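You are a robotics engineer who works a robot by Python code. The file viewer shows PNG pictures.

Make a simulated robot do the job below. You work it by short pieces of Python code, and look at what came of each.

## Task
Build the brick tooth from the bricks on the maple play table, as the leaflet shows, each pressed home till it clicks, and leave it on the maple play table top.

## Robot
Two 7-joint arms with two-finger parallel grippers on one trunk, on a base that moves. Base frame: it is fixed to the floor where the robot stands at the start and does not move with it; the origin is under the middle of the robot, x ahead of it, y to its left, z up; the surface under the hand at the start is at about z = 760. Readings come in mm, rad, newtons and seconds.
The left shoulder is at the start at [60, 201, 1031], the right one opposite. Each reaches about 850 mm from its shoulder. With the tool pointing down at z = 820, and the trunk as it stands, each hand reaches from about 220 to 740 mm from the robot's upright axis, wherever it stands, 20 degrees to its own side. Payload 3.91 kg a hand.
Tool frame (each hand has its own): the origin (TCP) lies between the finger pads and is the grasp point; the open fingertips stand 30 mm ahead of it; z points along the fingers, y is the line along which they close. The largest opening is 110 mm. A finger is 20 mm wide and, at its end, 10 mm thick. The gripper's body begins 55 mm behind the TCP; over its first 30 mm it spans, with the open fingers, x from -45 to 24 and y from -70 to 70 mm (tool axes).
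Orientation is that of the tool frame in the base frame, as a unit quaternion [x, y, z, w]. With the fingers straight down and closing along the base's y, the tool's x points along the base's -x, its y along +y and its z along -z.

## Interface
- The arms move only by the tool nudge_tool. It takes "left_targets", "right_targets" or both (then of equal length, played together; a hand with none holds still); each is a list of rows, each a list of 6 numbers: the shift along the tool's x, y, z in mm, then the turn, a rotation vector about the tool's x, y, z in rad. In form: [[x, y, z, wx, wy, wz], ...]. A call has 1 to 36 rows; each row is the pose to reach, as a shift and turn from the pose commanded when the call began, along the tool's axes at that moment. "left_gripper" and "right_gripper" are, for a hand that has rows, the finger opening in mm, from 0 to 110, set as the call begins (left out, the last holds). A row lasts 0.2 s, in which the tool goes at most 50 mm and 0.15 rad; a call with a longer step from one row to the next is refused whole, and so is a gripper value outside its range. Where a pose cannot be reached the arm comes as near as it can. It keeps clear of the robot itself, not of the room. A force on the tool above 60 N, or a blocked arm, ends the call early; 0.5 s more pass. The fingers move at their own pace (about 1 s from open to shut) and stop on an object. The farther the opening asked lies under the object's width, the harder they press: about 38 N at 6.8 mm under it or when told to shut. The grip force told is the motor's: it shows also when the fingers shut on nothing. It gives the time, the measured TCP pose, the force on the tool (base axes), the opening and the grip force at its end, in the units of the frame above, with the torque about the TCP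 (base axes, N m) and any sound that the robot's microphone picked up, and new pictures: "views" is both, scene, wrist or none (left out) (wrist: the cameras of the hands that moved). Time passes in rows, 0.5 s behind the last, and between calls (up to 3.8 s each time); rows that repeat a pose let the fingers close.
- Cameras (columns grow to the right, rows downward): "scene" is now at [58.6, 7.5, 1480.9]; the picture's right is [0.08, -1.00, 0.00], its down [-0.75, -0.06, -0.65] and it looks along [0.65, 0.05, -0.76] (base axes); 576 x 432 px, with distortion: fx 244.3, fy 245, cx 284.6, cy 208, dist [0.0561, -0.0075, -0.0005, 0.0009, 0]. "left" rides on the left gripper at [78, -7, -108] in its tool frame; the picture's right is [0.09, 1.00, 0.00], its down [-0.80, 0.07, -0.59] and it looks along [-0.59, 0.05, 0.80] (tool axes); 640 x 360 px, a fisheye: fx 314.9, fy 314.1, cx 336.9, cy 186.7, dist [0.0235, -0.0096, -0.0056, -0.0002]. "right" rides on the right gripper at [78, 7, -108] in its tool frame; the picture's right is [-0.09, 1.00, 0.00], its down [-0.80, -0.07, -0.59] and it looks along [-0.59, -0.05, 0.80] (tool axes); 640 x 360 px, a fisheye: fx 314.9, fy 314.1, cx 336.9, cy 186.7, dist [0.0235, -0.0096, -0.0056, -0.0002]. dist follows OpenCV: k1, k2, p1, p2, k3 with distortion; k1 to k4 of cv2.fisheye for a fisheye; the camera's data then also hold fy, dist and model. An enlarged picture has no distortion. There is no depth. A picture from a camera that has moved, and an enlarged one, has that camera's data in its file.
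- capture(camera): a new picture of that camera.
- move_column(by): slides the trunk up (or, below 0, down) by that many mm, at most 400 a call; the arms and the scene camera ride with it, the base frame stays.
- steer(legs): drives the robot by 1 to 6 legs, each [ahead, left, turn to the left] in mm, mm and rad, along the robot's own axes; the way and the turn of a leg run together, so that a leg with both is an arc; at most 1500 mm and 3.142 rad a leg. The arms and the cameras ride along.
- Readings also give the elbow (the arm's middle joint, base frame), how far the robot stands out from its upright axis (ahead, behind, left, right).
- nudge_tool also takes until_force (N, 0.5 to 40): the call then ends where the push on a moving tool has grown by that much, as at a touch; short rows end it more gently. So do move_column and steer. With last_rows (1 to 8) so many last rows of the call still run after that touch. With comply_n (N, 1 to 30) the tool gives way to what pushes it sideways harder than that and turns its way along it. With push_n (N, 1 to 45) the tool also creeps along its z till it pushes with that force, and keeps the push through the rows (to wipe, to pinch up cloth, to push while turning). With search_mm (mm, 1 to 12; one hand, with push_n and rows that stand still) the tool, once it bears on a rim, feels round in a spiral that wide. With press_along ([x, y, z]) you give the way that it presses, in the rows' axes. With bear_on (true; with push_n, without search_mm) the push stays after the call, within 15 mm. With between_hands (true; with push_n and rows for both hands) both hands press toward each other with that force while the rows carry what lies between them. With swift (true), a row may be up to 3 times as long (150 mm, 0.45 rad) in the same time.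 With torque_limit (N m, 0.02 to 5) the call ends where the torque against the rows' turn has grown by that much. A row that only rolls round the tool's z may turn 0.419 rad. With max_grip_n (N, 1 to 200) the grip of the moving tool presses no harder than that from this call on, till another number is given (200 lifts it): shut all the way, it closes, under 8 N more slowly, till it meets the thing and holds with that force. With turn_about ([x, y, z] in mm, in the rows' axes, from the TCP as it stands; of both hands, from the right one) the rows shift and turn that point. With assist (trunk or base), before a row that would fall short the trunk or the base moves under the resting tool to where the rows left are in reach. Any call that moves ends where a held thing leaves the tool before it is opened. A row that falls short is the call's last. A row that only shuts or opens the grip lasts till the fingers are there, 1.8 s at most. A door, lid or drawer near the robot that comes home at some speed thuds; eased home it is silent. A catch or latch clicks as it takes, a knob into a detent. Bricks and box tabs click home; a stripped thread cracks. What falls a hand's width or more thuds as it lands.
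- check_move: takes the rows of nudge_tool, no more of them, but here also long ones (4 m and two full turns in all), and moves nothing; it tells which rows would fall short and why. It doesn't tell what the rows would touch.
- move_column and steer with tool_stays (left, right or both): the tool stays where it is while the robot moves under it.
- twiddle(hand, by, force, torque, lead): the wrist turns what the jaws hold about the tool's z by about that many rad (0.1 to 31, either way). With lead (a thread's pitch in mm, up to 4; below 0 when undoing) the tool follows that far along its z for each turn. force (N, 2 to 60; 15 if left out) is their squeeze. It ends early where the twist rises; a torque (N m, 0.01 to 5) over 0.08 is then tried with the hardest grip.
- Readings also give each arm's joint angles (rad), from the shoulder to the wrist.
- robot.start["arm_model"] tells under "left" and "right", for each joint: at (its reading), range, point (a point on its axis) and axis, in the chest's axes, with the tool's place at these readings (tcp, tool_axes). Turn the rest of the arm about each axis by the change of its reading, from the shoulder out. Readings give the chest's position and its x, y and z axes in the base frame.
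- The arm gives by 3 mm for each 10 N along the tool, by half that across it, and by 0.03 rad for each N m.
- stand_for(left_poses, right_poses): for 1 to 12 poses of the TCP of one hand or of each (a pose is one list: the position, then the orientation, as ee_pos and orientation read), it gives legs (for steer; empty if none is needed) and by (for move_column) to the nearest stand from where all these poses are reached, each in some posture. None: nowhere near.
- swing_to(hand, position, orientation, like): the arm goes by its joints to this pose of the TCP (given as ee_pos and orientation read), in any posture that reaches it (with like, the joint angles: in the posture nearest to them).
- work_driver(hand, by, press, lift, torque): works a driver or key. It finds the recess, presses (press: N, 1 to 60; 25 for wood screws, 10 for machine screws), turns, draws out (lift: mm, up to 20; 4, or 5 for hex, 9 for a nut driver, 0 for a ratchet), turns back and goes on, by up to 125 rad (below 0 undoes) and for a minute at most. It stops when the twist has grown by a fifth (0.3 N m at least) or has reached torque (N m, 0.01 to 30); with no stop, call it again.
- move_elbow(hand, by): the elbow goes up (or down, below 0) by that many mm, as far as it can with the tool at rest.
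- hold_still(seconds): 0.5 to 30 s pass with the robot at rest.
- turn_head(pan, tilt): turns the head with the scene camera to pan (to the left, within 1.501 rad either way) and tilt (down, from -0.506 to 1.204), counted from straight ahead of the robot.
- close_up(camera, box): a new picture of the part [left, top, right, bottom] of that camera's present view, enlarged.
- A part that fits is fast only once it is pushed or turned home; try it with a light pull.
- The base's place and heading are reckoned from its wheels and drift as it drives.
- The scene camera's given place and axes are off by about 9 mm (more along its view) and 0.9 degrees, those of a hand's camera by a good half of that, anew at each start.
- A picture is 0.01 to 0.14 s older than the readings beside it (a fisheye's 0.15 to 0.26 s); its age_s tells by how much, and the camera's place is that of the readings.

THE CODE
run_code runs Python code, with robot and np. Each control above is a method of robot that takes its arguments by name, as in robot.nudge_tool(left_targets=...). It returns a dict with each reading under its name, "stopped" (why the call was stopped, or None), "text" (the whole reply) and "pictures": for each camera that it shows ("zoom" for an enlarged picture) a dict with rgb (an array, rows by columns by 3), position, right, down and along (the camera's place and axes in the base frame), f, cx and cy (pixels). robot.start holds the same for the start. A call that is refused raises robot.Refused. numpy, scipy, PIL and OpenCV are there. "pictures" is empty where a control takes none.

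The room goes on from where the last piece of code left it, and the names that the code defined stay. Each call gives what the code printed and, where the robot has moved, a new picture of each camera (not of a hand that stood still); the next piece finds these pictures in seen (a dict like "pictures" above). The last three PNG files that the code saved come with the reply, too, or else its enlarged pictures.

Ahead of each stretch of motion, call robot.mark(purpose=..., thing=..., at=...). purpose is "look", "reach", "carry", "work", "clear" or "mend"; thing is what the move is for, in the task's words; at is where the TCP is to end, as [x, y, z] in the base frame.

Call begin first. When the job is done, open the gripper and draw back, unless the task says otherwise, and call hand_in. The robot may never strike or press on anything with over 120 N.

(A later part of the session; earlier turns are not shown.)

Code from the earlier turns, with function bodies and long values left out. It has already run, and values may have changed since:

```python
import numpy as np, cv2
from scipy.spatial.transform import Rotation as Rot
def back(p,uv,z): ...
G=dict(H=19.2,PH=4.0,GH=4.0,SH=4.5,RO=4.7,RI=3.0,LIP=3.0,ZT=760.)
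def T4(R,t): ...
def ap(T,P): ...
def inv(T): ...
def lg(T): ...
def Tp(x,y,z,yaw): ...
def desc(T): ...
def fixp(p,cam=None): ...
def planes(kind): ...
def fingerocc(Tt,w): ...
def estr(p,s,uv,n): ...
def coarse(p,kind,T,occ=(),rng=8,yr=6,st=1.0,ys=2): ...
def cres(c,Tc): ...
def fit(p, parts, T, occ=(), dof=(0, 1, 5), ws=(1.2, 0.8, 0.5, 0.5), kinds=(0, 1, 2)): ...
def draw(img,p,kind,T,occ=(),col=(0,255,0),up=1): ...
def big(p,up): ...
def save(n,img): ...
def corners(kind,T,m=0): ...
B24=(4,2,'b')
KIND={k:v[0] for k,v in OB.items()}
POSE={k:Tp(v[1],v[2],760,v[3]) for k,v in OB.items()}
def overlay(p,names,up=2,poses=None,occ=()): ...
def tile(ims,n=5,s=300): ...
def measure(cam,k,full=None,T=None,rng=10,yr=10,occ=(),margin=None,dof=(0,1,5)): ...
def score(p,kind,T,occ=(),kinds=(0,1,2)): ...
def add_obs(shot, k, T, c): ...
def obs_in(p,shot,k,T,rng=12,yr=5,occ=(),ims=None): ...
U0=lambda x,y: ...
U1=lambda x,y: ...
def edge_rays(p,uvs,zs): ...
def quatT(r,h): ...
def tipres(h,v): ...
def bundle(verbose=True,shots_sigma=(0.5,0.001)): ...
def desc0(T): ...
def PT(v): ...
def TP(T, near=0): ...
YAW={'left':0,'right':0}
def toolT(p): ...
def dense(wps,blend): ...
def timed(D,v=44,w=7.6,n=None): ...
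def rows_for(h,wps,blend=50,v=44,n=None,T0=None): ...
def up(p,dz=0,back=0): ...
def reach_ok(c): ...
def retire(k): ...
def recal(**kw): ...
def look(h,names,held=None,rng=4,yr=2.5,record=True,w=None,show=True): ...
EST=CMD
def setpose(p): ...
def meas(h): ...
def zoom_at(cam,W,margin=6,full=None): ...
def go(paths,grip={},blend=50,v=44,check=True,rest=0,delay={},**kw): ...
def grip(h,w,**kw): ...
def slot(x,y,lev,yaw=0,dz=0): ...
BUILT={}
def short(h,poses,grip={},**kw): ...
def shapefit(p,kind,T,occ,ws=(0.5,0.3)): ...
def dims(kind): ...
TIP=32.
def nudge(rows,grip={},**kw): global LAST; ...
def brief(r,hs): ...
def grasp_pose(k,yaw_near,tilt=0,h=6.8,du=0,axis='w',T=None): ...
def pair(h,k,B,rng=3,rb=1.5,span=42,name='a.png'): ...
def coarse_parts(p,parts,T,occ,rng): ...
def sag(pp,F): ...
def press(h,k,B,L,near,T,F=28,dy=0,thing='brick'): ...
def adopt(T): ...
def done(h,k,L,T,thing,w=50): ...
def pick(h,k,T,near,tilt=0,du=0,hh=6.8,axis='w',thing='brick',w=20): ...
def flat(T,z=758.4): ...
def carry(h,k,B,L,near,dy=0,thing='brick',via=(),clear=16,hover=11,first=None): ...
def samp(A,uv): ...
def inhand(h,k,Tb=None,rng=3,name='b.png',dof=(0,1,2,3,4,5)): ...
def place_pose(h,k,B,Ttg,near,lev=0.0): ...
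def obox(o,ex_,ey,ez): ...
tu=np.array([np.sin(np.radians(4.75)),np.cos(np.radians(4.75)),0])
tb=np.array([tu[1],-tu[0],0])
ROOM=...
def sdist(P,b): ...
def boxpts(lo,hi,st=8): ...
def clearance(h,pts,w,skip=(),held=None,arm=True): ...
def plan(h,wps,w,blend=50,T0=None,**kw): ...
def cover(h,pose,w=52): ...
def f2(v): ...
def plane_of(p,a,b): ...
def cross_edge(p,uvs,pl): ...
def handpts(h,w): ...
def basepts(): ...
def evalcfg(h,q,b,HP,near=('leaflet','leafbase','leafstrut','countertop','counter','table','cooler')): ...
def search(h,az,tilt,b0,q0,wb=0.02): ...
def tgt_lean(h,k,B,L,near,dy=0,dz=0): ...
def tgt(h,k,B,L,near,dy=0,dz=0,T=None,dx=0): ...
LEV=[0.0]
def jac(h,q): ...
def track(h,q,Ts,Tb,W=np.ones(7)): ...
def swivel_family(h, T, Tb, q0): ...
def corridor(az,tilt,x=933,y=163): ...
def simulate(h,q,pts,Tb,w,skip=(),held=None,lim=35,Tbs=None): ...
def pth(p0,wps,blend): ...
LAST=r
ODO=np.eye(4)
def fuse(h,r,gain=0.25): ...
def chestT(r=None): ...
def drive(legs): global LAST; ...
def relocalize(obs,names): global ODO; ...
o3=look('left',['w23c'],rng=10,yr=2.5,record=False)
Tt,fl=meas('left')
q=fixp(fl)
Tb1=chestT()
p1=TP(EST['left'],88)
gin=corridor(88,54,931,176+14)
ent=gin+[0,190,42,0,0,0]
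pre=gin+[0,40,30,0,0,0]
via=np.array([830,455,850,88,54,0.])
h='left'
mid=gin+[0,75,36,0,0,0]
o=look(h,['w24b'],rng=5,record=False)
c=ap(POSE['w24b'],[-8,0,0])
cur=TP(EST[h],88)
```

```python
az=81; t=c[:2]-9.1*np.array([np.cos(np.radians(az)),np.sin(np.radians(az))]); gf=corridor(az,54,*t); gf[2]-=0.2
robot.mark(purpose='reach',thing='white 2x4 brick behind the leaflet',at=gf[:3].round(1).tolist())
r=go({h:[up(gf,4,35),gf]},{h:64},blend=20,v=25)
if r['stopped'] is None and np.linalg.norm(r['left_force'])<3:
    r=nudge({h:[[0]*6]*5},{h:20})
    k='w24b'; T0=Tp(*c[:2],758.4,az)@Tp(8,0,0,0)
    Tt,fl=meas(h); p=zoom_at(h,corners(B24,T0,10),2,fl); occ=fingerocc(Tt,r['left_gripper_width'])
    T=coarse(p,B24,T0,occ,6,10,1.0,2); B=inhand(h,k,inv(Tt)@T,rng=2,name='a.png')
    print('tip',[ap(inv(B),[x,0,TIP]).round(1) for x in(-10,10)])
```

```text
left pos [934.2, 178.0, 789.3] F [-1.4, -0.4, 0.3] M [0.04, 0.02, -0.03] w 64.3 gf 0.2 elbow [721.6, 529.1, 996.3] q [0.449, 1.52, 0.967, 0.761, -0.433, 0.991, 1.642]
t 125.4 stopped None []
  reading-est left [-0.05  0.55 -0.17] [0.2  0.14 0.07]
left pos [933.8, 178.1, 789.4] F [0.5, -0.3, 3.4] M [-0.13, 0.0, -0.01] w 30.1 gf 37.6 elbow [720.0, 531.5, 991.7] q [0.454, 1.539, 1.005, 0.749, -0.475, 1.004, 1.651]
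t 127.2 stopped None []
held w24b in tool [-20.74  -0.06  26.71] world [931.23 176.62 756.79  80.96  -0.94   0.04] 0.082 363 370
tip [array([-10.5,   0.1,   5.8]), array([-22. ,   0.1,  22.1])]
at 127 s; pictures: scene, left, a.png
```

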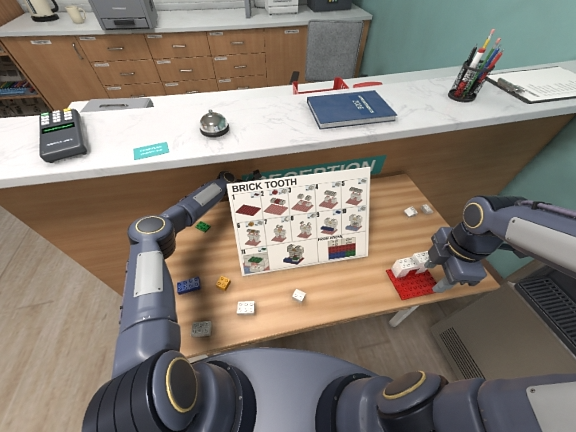

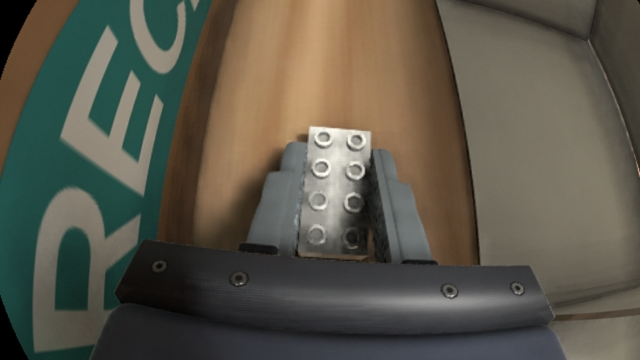

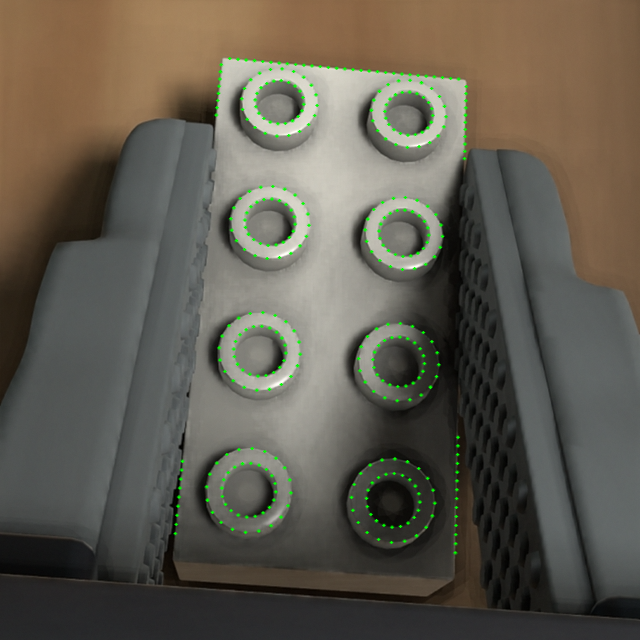

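```python
cur=TP(EST[h],81); p1=np.array([697,459,885,88,54,0.])
outp=[np.array([931,225,822,86,54,0]),ent,via+[0,0,5,0,0,0],p1]
qq=simulate('left',LAST['left_joint angles'],pth(cur,outp,[25,60,60]),chestT(),31,skip=('w24b',),held=('w24b',B),lim=40)
robot.mark(purpose='carry',thing='white 2x4 brick',at=p1[:3].tolist())
r=go({h:outp},blend=[25,60,60],v=38)
B=inhand(h,'w24b',B,rng=1.5,name='a.png')
Tc=chestT(); d=desc0(Tc); dth=-d[3]; v=Rot.from_euler('z',-(d[3]+dth/2),degrees=True).apply([225-d[0],40-d[1],0])/0.995; print(d,v)
robot.mark(purpose='carry',thing='white 2x4 brick',at=[592,301,885])
r=drive([[float(v[0]),float(v[1]),float(np.radians(dth))]])
print(desc(chestT()))
```

```text
left 14 rows q [ 1.6   0.93  1.26  2.05 -0.36  0.78  1.6 ] elbow [ 490.  815. 1130.] margin 0.54 err 0.0
     [('held/table', (5, 0)), ('finger/table', (11, 0)), ('body/counter', (24, 0)), ('camera/countertop', (29, 7)), ('body/leafbase', (33, 0)), ('body/table', (34, 0)), ('wrist/countertop', (34, 6)), ('wrist/counter', (35, 0)), ('forearm/countertop', (36, 4)), ('held/grn', (36, 6))]
left pos [698.6, 451.2, 886.5] F [0.1, 0.1, -0.9] M [-0.01, 0.0, 0.05] w 30.1 gf 37.7 elbow [491.8, 805.2, 1134.2] q [1.602, 0.902, 1.267, 2.051, -0.333, 0.782, 1.595]
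t 130.7 stopped None []
  reading-est left [0.18 0.6  1.84] [-0.08 -0.25 -0.  ]
held w24b in tool [-20.82  -0.06  27.02] world [696.76 449.57 852.72  87.86  -0.64   0.09] 0.077 369 373
[ 259.52  342.61 1029.5   -20.47    0.      0.  ] [  19.89 -305.46    0.  ]
left pos [594.0, 300.2, 885.4] F [-0.7, -0.3, -0.3] M [0.01, 0.01, -0.04] w 30.1 gf 38.1 elbow [272.0, 556.1, 1133.6] q [1.602, 0.904, 1.265, 2.049, -0.333, 0.784, 1.593]
right pos [568.2, -297.5, 961.5] F [0.4, 0.1, 0.0] M [0.0, -0.04, -0.01] w 49.4 gf 0.1 elbow [306.2, -308.9, 1335.7] q [0.995, 0.098, 0.766, 2.047, -0.492, 0.997, -1.538]
t 132.8 stopped None []
[228.7, 32.9, 0.012] [225.3, 35.6, 1029.1]
  reading-est left [-105.11 -150.65    0.15] [ 16.65  -0.17 -12.34]
  reading-est right [ 103.32 -200.17    0.1 ] [ -0.09   0.04 -20.74]
[ 223.39   44.26 1029.1     0.29    0.      0.  ]
at 133 s; pictures: scene, right, left, a.png
```

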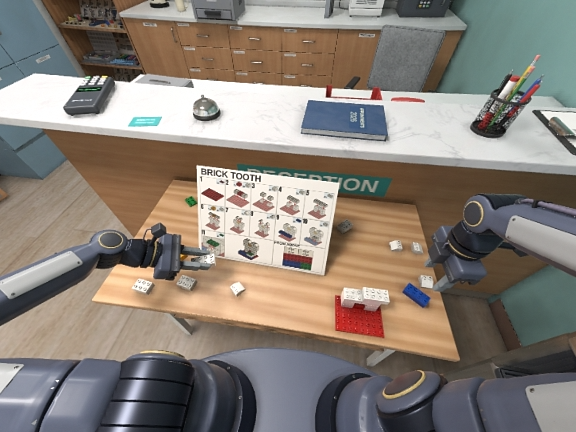

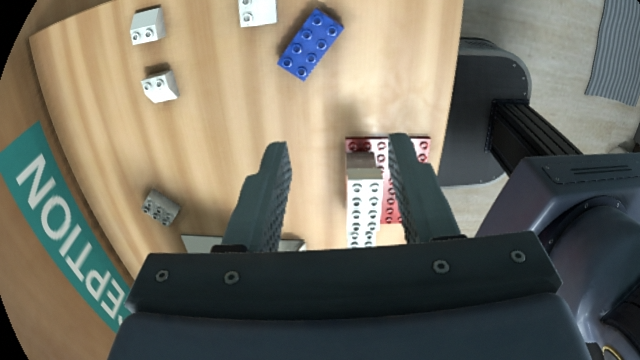

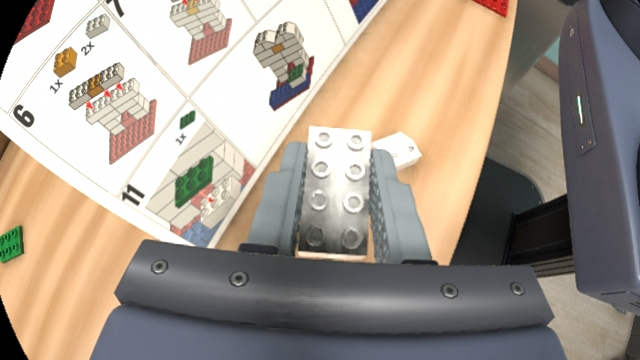

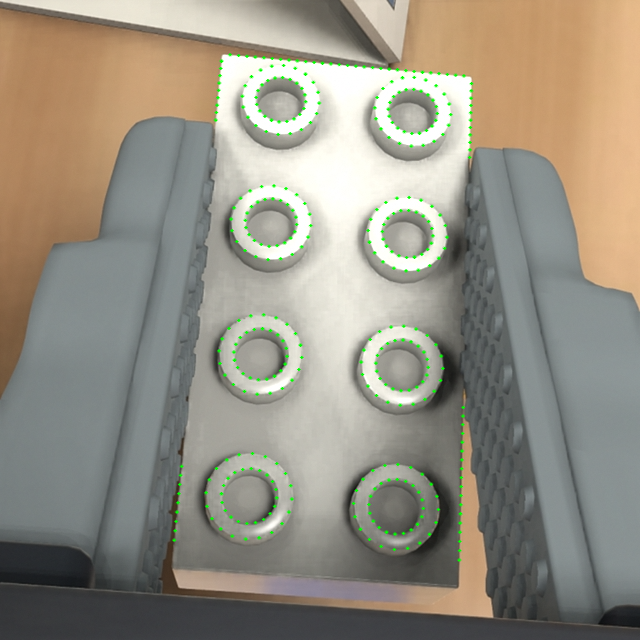

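```python
o=look('right',['bla','slb','slc','w23e'],rng=9,record=False,w=50)
o=relocalize(o,list(o))
h='left';k='w24b'; L=slot(32,32,3,90); POSE[k]=EST[h]@B
hv=tgt_lean(h,k,B,L,86,7,13); print(hv)
cur=TP(EST[h],YAW[h]); path=[up(hv,26)+[0,50,0,0,0,0],up(hv,18),hv]
qq=simulate(h,LAST['left_joint angles'],pth(cur,path,[30,14]),chestT(),31,skip=(k,),held=(k,B),lim=30)
go({h:path},blend=[30,14],check='only');
```

```text
right20 bla [ 588.39 -316.49  758.41   48.51] was [ 591.26 -323.34  758.6    48.45] 0.1 468 468 True
right20 slb [ 755.79 -297.05  757.67   90.29] was [ 757.37 -304.34  758.6    90.23] 0.11 200 200 True
right20 slc [ 750.77 -367.63  759.24  -94.52] was [ 753.07 -374.23  758.6   -94.6 ] 0.09 193 193 True
right20 w23e [ 825.89 -133.69  758.03  -49.15] was [ 828.12 -141.45  758.6   -49.38] 0.09 343 344 True
shift [ 2.25 -7.13] -0.10804103357813233
[ 555.23 -104.68  867.73   86.48   54.58    0.14]
left 13 rows q [ 0.08  1.09  0.68  2.06 -0.37 -0.01  2.14] elbow [ 582.  315. 1169.] margin 0.38 err 0.0
     [('held/w24a', (7, 12)), ('held/w23b', (8, 12)), ('held/w23a', (11, 12)), ('finger/w23b', (14, 12)), ('finger/w24a', (21, 12)), ('held/w22d', (28, 12))]
13 every row is in reach
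at 133 s; pictures: scene, a.png
```

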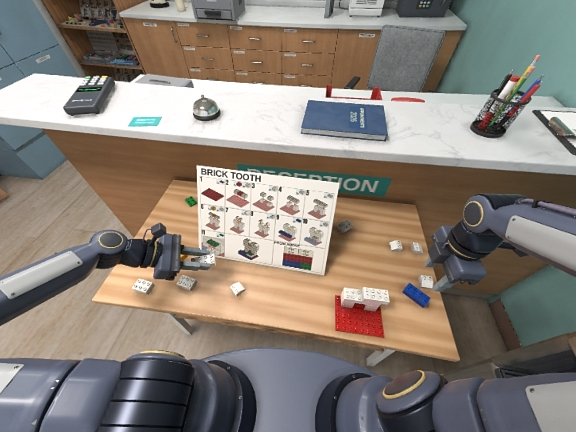

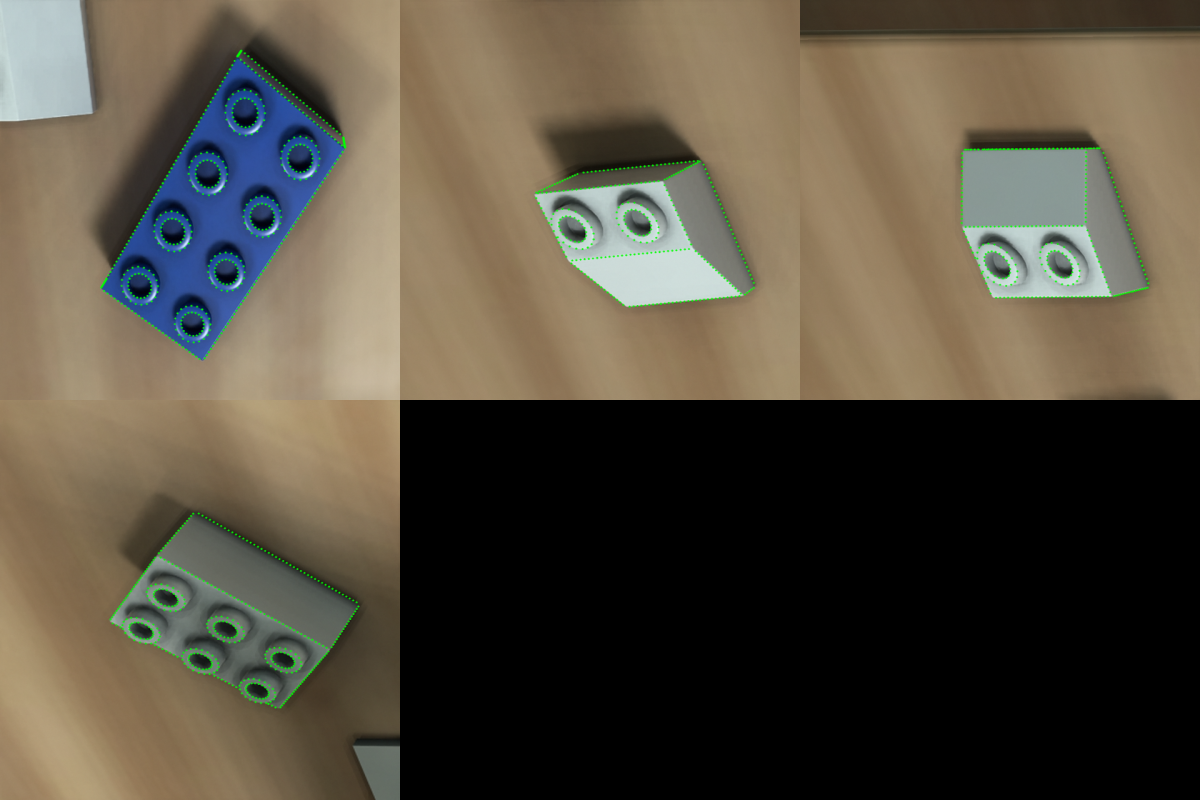

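```python
robot.mark(purpose='carry',thing='white 2x4 brick',at=tgt_lean(h,k,B,L,86)[:3].round(1).tolist())
r=go({h:path},blend=[30,14],rest=2,v=40)
B,Tm,Tm6=pair(h,k,B,rng=6,span=60)
```

```text
left pos [554.1, -108.0, 867.5] F [-1.0, -0.3, 1.2] M [0.04, 0.0, 0.01] w 30.1 gf 37.4 elbow [581.9, 311.7, 1170.5] q [0.066, 1.082, 0.679, 2.07, -0.248, -0.016, 2.023]
t 135.9 stopped None []
  reading-est left [-0.37 -1.06 -0.13] [-0.12 -0.24  0.12]
held w24b in tool [-20.84  -0.03  26.96] world [ 554.63 -114.79  835.08   86.45   -0.28   -0.03] 0.082 361 370
model [ 521.85 -152.05  756.63   -3.59] 0.156 678 686 6dof [ 522.09 -151.49  757.47   -3.4    -0.21    0.06] 0.121
brick in model [30.39 39.24 78.45 90.03 -0.28 -0.03] 6dof [30.59 38.65 77.45 89.85 -0.21  0.19]
at 136 s; pictures: scene, left, a.png
```

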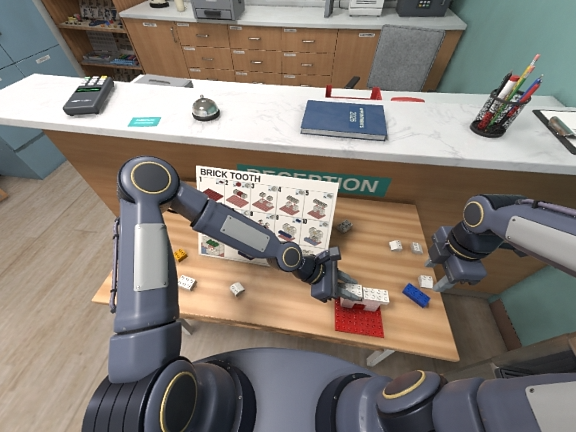

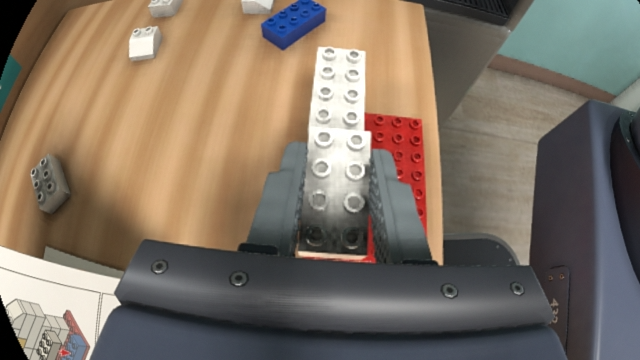

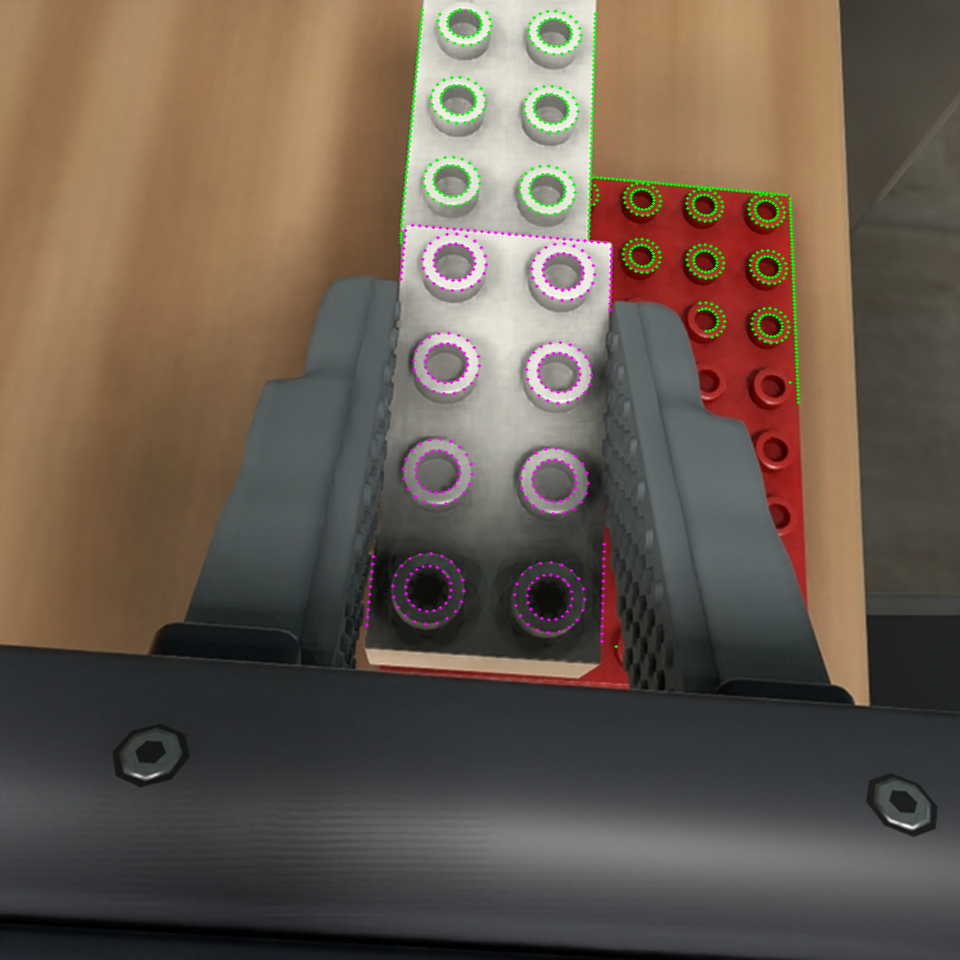

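```python
def stage(h,k,B,L,near,T,dy=0,thing='brick',z=6.3):
    h0=(inv(T@L)@EST[h]@B)[2,3]; q=tgt(h,k,B,L,near,dy,z,T); m=tgt(h,k,B,L,near,dy*2.2,z+0.35*(h0-z),T)
    robot.mark(purpose='carry',thing=thing,at=q[:3].round(1).tolist())
    return short(h,[m,q,q,q])
def localfit(h,k,B,names,T):
    Tt,full=meas(h); Th=Tt@B; occ=fingerocc(Tt,31.5)+[(Th,planes(KIND[k]),KIND[k])]+[(T@L,planes(KIND[j]),KIND[j]) for j,L in BUILT.items() if j not in names]
    parts=[(KIND[j],BUILT[j]) for j in names]
    p=zoom_at(h,np.concatenate([corners(kd,T@L,2) for kd,L in parts]),2,full)
    T2,c=fit(p,parts,T,occ,dof=(0,1,2,5),ws=(0.8,0.5,0.4)); print('local',names,desc(inv(T2)@Th),round(c['rms'],3),len(c['P']),c['N']); return T2
T2=localfit(h,k,B,['w24a'],Tm6)
LEV[0]=0.6; adopt(Tm); r=stage(h,k,B,L,86,Tm6,dy=1.2,thing='white 2x4 brick'); LEV[0]=0
B,Tm,Tm6=pair(h,k,B,rng=3,span=60); T2=localfit(h,k,B,['w24a'],Tm6)
```

```text
local ['w24a'] [30.5  38.64 77.44 89.97 -0.21  0.19] 0.058 415 415
left pos [556.5, -113.5, 860.4] F [0.8, -0.2, -0.1] M [-0.01, 0.0, 0.0] w 30.1 gf 37.6 elbow [587.7, 304.3, 1163.6] q [0.059, 1.115, 0.667, 2.056, -0.251, -0.04, 2.014]
t 136.8 stopped None []
  reading-est left [ 0.97 -0.97  0.86] [ 0.14  0.13 -0.2 ]
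held w24b in tool [-20.8   -0.03  26.84] world [ 555.99 -120.49  827.15   86.64   -0.24   -0.07] 0.085 362 370
model [ 521.13 -152.15  756.82   -4.21] 0.205 692 702 6dof [ 521.34 -151.29  757.97   -3.73   -0.25    0.33] 0.114
brick in model [32.44 34.14 70.32 90.86 -0.24 -0.07] 6dof [32.88 33.38 68.84 90.37  0.09  0.18]
local ['w24a'] [32.88 33.33 68.85 90.46  0.09  0.18] 0.058 412 412
at 137 s; pictures: scene, left, a.png
```

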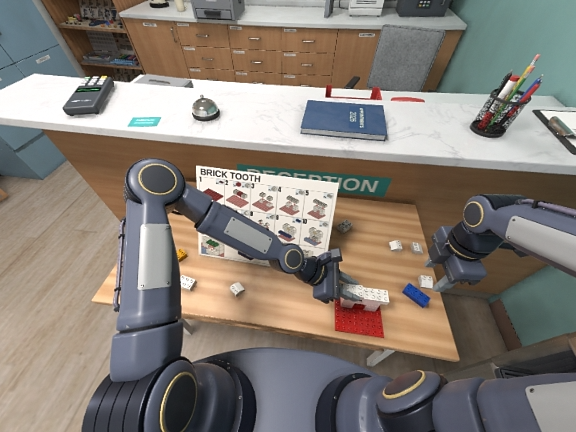

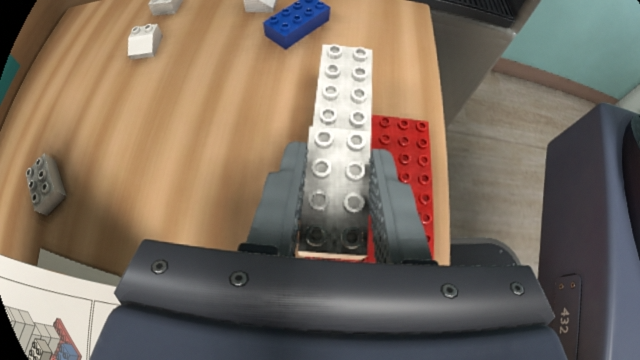

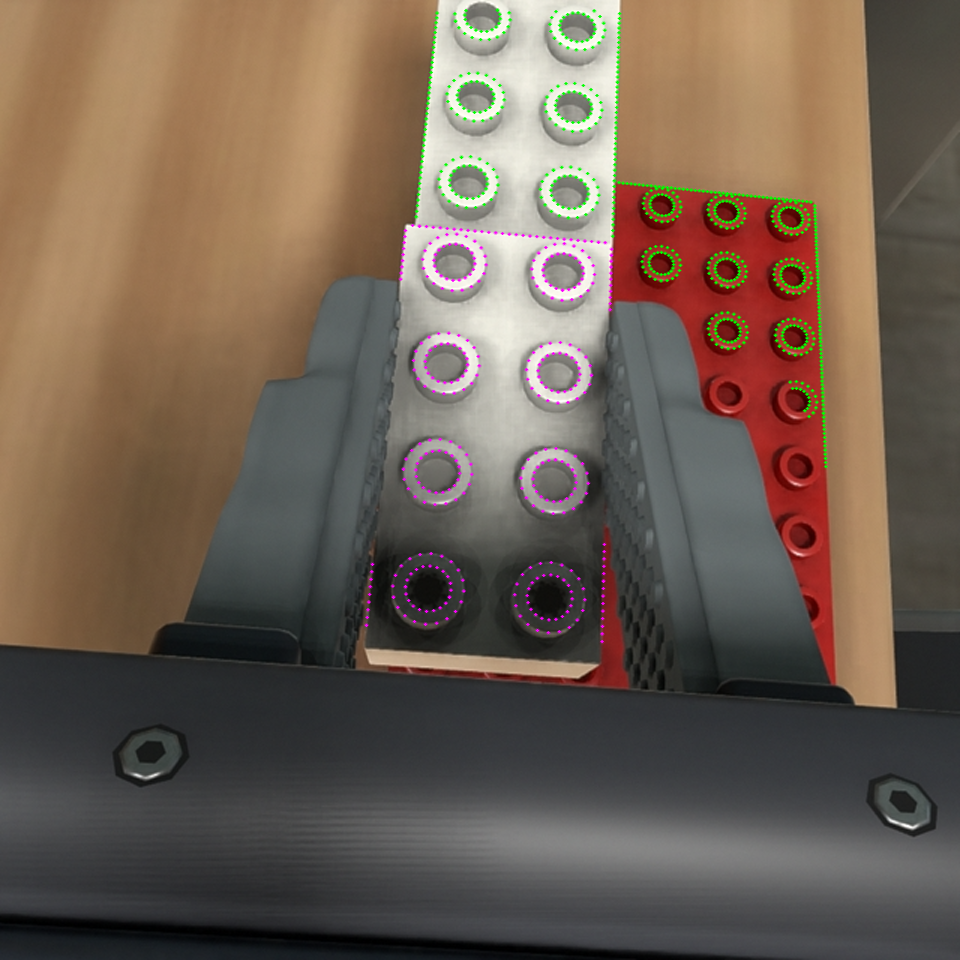

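```python
def sag(pp,F,cen=None):
    T=PT(pp); z=T[:3,2]; C=0.27*np.outer(z,z)+0.135*(np.eye(3)-np.outer(z,z)); f=np.array([0,0,-F])
    R=np.eye(3) if cen is None else Rot.from_rotvec(0.028*np.cross((cen-T[:3,3])/1000,f)).as_matrix()
    return TP(T4(R@T[:3,:3],T[:3,3]+C@f),pp[3])
def press(h,k,B,L,near,T,F=28,dy=0,thing='brick',cy=0):
    pp=tgt(h,k,B,L,near,0,0,T); h0=(inv(T@L)@EST[h]@B)[2,3]; cen=ap(T,L[:3,3]+[0,cy,0])
    rows=[]
    if h0>13: rows.append(tgt(h,k,B,L,near,dy*4,0.5*(h0+6),T))
    rows+=[tgt(h,k,B,L,near,dy*2,min(7.5,h0),T),tgt(h,k,B,L,near,dy,min(5.5,h0),T),tgt(h,k,B,L,near,dy,2.8,T),pp]+[sag(pp,F*f,cen) for f in(.35,.7,1,1,.5,0.05)]
    robot.mark(purpose='work',thing=thing,at=pp[:3].round(1).tolist())
    r=short(h,rows,until_force=40); return r,('click' in r['text'])
adopt(Tm)
r,ok=press(h,k,B,L,86,T2,F=33,dy=0.05,thing='white 2x4 brick',cy=-8)
B,Tm,Tm6=pair(h,k,B,name='b.png',span=60); T2=localfit(h,k,B,['w24a'],Tm6)
```

```text
left pos [555.8, -115.0, 854.0] F [0.1, -0.7, 1.4] M [-0.09, -0.02, 0.0] w 30.1 gf 37.9 elbow [591.3, 305.9, 1156.8] q [0.059, 1.134, 0.661, 2.049, -0.253, -0.04, 1.998]
t 139.2 stopped None ['heard: click']
  reading-est left [-0.04 -0.9   0.79] [-0.08  0.12 -0.06]
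held w24b in tool [-20.8   -0.04  26.91] world [ 555.02 -122.11  821.05   86.19   -0.15   -0.09] 0.078 362 370
model [ 521.17 -152.37  757.03   -4.13] 0.16 664 673 6dof [ 521.38 -151.77  757.85   -3.85   -0.2     0.16] 0.106
brick in model [31.59 32.61 64.02 90.32 -0.15 -0.09] 6dof [31.8  32.03 62.99 90.04  0.    0.12]
local ['w24a'] [31.77 32.02 62.99 90.14  0.    0.12] 0.059 411 412
at 139 s; pictures: scene, left, b.png
```

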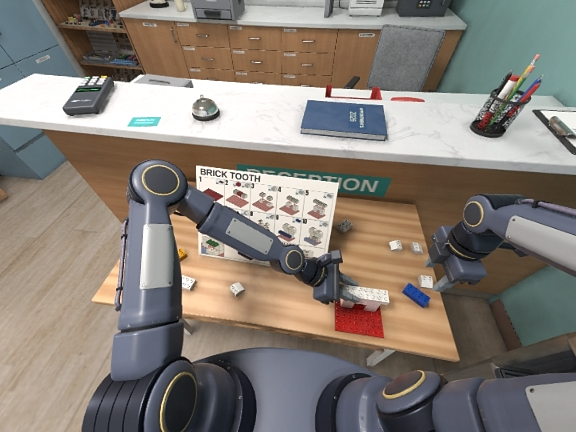

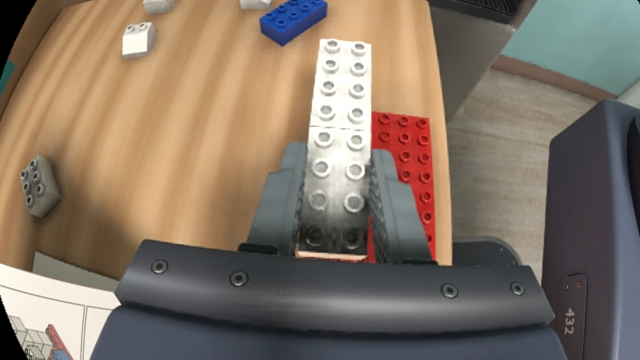

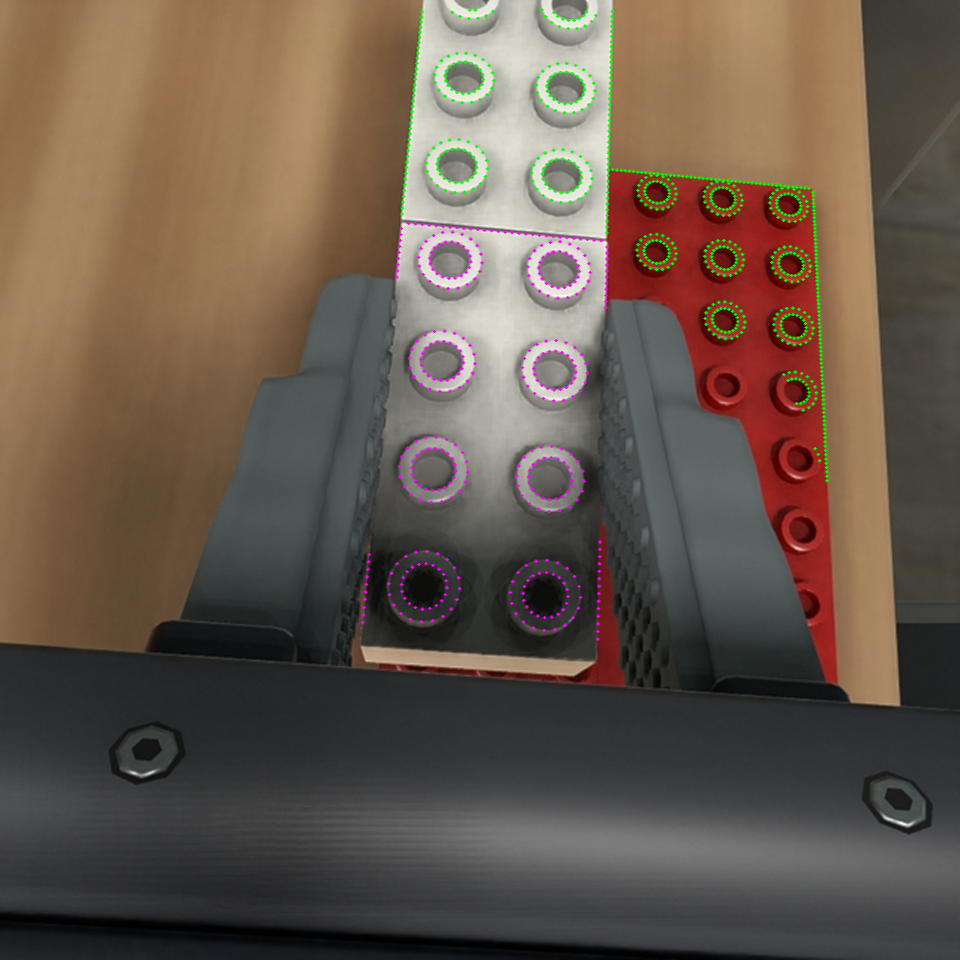

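```python
import inspect
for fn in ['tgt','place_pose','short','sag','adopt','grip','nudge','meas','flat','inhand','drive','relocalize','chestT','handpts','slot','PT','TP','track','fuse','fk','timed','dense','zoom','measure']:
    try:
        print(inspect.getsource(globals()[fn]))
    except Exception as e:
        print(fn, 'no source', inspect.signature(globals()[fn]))
print({k:desc(POSE[k])[:4] for k in POSE})
print(G, LEV)
print(ROOM.keys())
print(L, desc(Tm), desc(Tm6))
```

```text
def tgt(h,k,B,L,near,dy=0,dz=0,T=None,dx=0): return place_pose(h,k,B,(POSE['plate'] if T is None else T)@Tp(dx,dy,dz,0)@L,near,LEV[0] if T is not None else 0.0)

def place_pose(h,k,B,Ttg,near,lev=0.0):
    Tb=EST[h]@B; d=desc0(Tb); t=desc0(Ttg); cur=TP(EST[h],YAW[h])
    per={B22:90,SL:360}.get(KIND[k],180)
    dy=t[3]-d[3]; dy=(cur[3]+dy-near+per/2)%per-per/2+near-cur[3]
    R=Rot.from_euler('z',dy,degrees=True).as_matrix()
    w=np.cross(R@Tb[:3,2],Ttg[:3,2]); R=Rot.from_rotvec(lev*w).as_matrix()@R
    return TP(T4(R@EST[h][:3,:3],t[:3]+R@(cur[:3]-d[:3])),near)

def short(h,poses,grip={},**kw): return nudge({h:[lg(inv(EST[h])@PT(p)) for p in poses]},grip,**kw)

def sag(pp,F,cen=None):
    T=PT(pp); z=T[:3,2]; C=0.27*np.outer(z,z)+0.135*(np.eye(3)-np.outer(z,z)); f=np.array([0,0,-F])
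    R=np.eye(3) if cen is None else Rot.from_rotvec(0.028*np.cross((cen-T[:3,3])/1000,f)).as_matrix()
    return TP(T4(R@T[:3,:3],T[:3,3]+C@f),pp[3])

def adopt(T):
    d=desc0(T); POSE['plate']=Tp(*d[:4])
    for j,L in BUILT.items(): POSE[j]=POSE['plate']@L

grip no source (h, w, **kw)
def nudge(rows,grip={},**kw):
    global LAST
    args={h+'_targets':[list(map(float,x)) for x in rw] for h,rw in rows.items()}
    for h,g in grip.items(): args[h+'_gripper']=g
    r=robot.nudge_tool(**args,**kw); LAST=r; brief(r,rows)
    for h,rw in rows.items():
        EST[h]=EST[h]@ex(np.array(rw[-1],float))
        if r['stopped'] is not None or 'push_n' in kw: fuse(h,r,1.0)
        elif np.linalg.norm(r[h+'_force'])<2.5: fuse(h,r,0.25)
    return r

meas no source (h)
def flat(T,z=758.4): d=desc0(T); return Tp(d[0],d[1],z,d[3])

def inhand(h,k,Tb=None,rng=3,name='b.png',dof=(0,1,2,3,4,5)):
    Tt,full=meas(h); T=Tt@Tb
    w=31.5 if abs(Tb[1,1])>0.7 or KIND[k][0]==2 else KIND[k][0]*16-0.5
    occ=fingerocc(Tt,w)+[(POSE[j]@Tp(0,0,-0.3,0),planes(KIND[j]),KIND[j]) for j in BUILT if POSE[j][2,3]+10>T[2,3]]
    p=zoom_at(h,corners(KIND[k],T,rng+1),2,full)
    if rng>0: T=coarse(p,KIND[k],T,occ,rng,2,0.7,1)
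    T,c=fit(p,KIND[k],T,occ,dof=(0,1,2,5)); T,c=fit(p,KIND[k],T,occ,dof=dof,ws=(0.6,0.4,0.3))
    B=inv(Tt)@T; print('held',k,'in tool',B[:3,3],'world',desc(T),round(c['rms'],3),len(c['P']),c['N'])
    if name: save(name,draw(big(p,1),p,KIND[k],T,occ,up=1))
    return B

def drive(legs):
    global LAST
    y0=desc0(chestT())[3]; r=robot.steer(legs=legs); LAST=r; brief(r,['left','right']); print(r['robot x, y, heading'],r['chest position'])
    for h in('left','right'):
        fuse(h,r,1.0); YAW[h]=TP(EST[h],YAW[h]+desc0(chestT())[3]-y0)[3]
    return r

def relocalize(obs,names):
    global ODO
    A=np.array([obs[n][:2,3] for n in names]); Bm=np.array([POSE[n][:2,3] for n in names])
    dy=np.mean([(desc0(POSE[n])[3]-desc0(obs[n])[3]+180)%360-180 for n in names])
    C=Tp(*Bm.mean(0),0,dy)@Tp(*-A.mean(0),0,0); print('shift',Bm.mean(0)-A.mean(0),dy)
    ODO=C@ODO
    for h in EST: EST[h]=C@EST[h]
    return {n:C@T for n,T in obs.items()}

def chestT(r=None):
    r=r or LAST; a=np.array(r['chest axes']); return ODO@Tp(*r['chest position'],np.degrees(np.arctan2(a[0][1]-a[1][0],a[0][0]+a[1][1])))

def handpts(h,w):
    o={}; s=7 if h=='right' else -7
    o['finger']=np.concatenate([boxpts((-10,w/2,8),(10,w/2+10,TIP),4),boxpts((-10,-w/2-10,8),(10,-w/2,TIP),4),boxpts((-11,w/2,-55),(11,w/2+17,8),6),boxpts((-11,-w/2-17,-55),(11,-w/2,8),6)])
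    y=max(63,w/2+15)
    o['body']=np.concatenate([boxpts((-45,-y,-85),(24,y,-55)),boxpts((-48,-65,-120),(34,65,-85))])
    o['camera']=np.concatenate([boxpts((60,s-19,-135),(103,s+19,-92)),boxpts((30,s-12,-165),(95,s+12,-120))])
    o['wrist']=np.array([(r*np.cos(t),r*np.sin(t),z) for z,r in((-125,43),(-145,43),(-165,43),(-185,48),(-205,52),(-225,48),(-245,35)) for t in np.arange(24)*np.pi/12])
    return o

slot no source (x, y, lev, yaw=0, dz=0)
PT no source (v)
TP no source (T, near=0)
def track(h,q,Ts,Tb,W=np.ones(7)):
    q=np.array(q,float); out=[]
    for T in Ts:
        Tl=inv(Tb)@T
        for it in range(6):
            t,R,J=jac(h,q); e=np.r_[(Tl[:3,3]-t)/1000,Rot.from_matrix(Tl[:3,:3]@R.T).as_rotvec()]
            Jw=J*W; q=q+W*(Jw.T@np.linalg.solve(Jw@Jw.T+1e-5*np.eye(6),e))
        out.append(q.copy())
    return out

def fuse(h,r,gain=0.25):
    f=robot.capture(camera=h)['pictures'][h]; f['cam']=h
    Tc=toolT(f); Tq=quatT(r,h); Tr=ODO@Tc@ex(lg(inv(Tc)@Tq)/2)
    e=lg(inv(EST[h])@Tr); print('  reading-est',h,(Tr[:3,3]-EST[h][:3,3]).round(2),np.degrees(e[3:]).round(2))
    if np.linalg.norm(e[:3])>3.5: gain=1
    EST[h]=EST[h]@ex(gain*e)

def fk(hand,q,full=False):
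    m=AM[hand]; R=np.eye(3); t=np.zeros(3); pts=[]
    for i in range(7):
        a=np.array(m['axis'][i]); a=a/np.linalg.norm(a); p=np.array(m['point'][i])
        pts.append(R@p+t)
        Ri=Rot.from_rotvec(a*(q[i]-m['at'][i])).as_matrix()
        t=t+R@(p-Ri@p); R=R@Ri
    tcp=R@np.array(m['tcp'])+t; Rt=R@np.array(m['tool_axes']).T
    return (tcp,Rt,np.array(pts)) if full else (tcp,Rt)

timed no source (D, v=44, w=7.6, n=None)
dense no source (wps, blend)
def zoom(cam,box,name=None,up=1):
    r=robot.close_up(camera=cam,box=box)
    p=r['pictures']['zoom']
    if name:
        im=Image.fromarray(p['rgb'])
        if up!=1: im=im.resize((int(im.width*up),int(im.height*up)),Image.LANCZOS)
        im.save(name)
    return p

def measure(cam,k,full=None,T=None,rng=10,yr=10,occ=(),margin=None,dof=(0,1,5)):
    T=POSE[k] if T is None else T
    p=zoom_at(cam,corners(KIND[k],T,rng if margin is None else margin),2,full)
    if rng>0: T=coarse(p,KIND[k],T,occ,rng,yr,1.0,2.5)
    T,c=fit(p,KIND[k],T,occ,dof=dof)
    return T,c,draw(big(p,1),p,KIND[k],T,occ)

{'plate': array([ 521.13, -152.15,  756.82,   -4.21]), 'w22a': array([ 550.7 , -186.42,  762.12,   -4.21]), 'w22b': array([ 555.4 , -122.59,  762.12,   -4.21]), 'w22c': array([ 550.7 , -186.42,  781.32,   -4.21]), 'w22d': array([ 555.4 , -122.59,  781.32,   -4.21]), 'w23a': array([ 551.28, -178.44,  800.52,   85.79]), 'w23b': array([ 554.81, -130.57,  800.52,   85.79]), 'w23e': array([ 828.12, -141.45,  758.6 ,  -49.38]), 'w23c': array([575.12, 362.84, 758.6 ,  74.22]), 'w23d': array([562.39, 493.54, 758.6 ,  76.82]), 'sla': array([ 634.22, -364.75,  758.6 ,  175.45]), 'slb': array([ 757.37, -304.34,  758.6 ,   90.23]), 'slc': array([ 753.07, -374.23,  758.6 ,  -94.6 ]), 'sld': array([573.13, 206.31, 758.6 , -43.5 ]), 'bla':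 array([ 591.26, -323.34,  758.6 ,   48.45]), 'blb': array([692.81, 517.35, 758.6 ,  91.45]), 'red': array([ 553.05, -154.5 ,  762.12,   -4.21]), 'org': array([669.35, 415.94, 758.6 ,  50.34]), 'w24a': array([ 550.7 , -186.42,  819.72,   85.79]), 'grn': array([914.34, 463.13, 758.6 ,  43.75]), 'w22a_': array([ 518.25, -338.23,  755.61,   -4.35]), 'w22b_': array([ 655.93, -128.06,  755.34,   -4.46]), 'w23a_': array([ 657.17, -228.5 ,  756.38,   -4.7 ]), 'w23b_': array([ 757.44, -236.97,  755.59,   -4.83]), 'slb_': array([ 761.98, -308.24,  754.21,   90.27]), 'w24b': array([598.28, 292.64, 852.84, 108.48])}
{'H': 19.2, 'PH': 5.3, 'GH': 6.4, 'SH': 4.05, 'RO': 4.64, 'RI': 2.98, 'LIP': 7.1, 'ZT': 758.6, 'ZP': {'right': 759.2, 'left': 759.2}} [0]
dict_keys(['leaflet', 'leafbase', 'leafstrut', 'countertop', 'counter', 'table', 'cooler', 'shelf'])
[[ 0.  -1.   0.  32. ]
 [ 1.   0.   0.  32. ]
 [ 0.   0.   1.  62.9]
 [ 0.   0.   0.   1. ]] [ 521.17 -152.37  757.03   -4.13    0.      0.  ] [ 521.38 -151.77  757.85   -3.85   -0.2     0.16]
at 139 s; pictures: none, as the robot has not moved
```

```python
r=robot.capture(camera='scene')
from PIL import Image
p=r['pictures']['scene']
Image.fromarray(p['rgb']).resize((1152,864),Image.LANCZOS).save('s.png')
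r=robot.capture(camera='left'); Image.fromarray(r['pictures']['left']['rgb']).resize((1280,720),Image.LANCZOS).save('l.png')
r=robot.capture(camera='right'); Image.fromarray(r['pictures']['right']['rgb']).resize((1280,720),Image.LANCZOS).save('r.png')
```

```text
at 139 s; pictures: s.png, l.png, r.png
```

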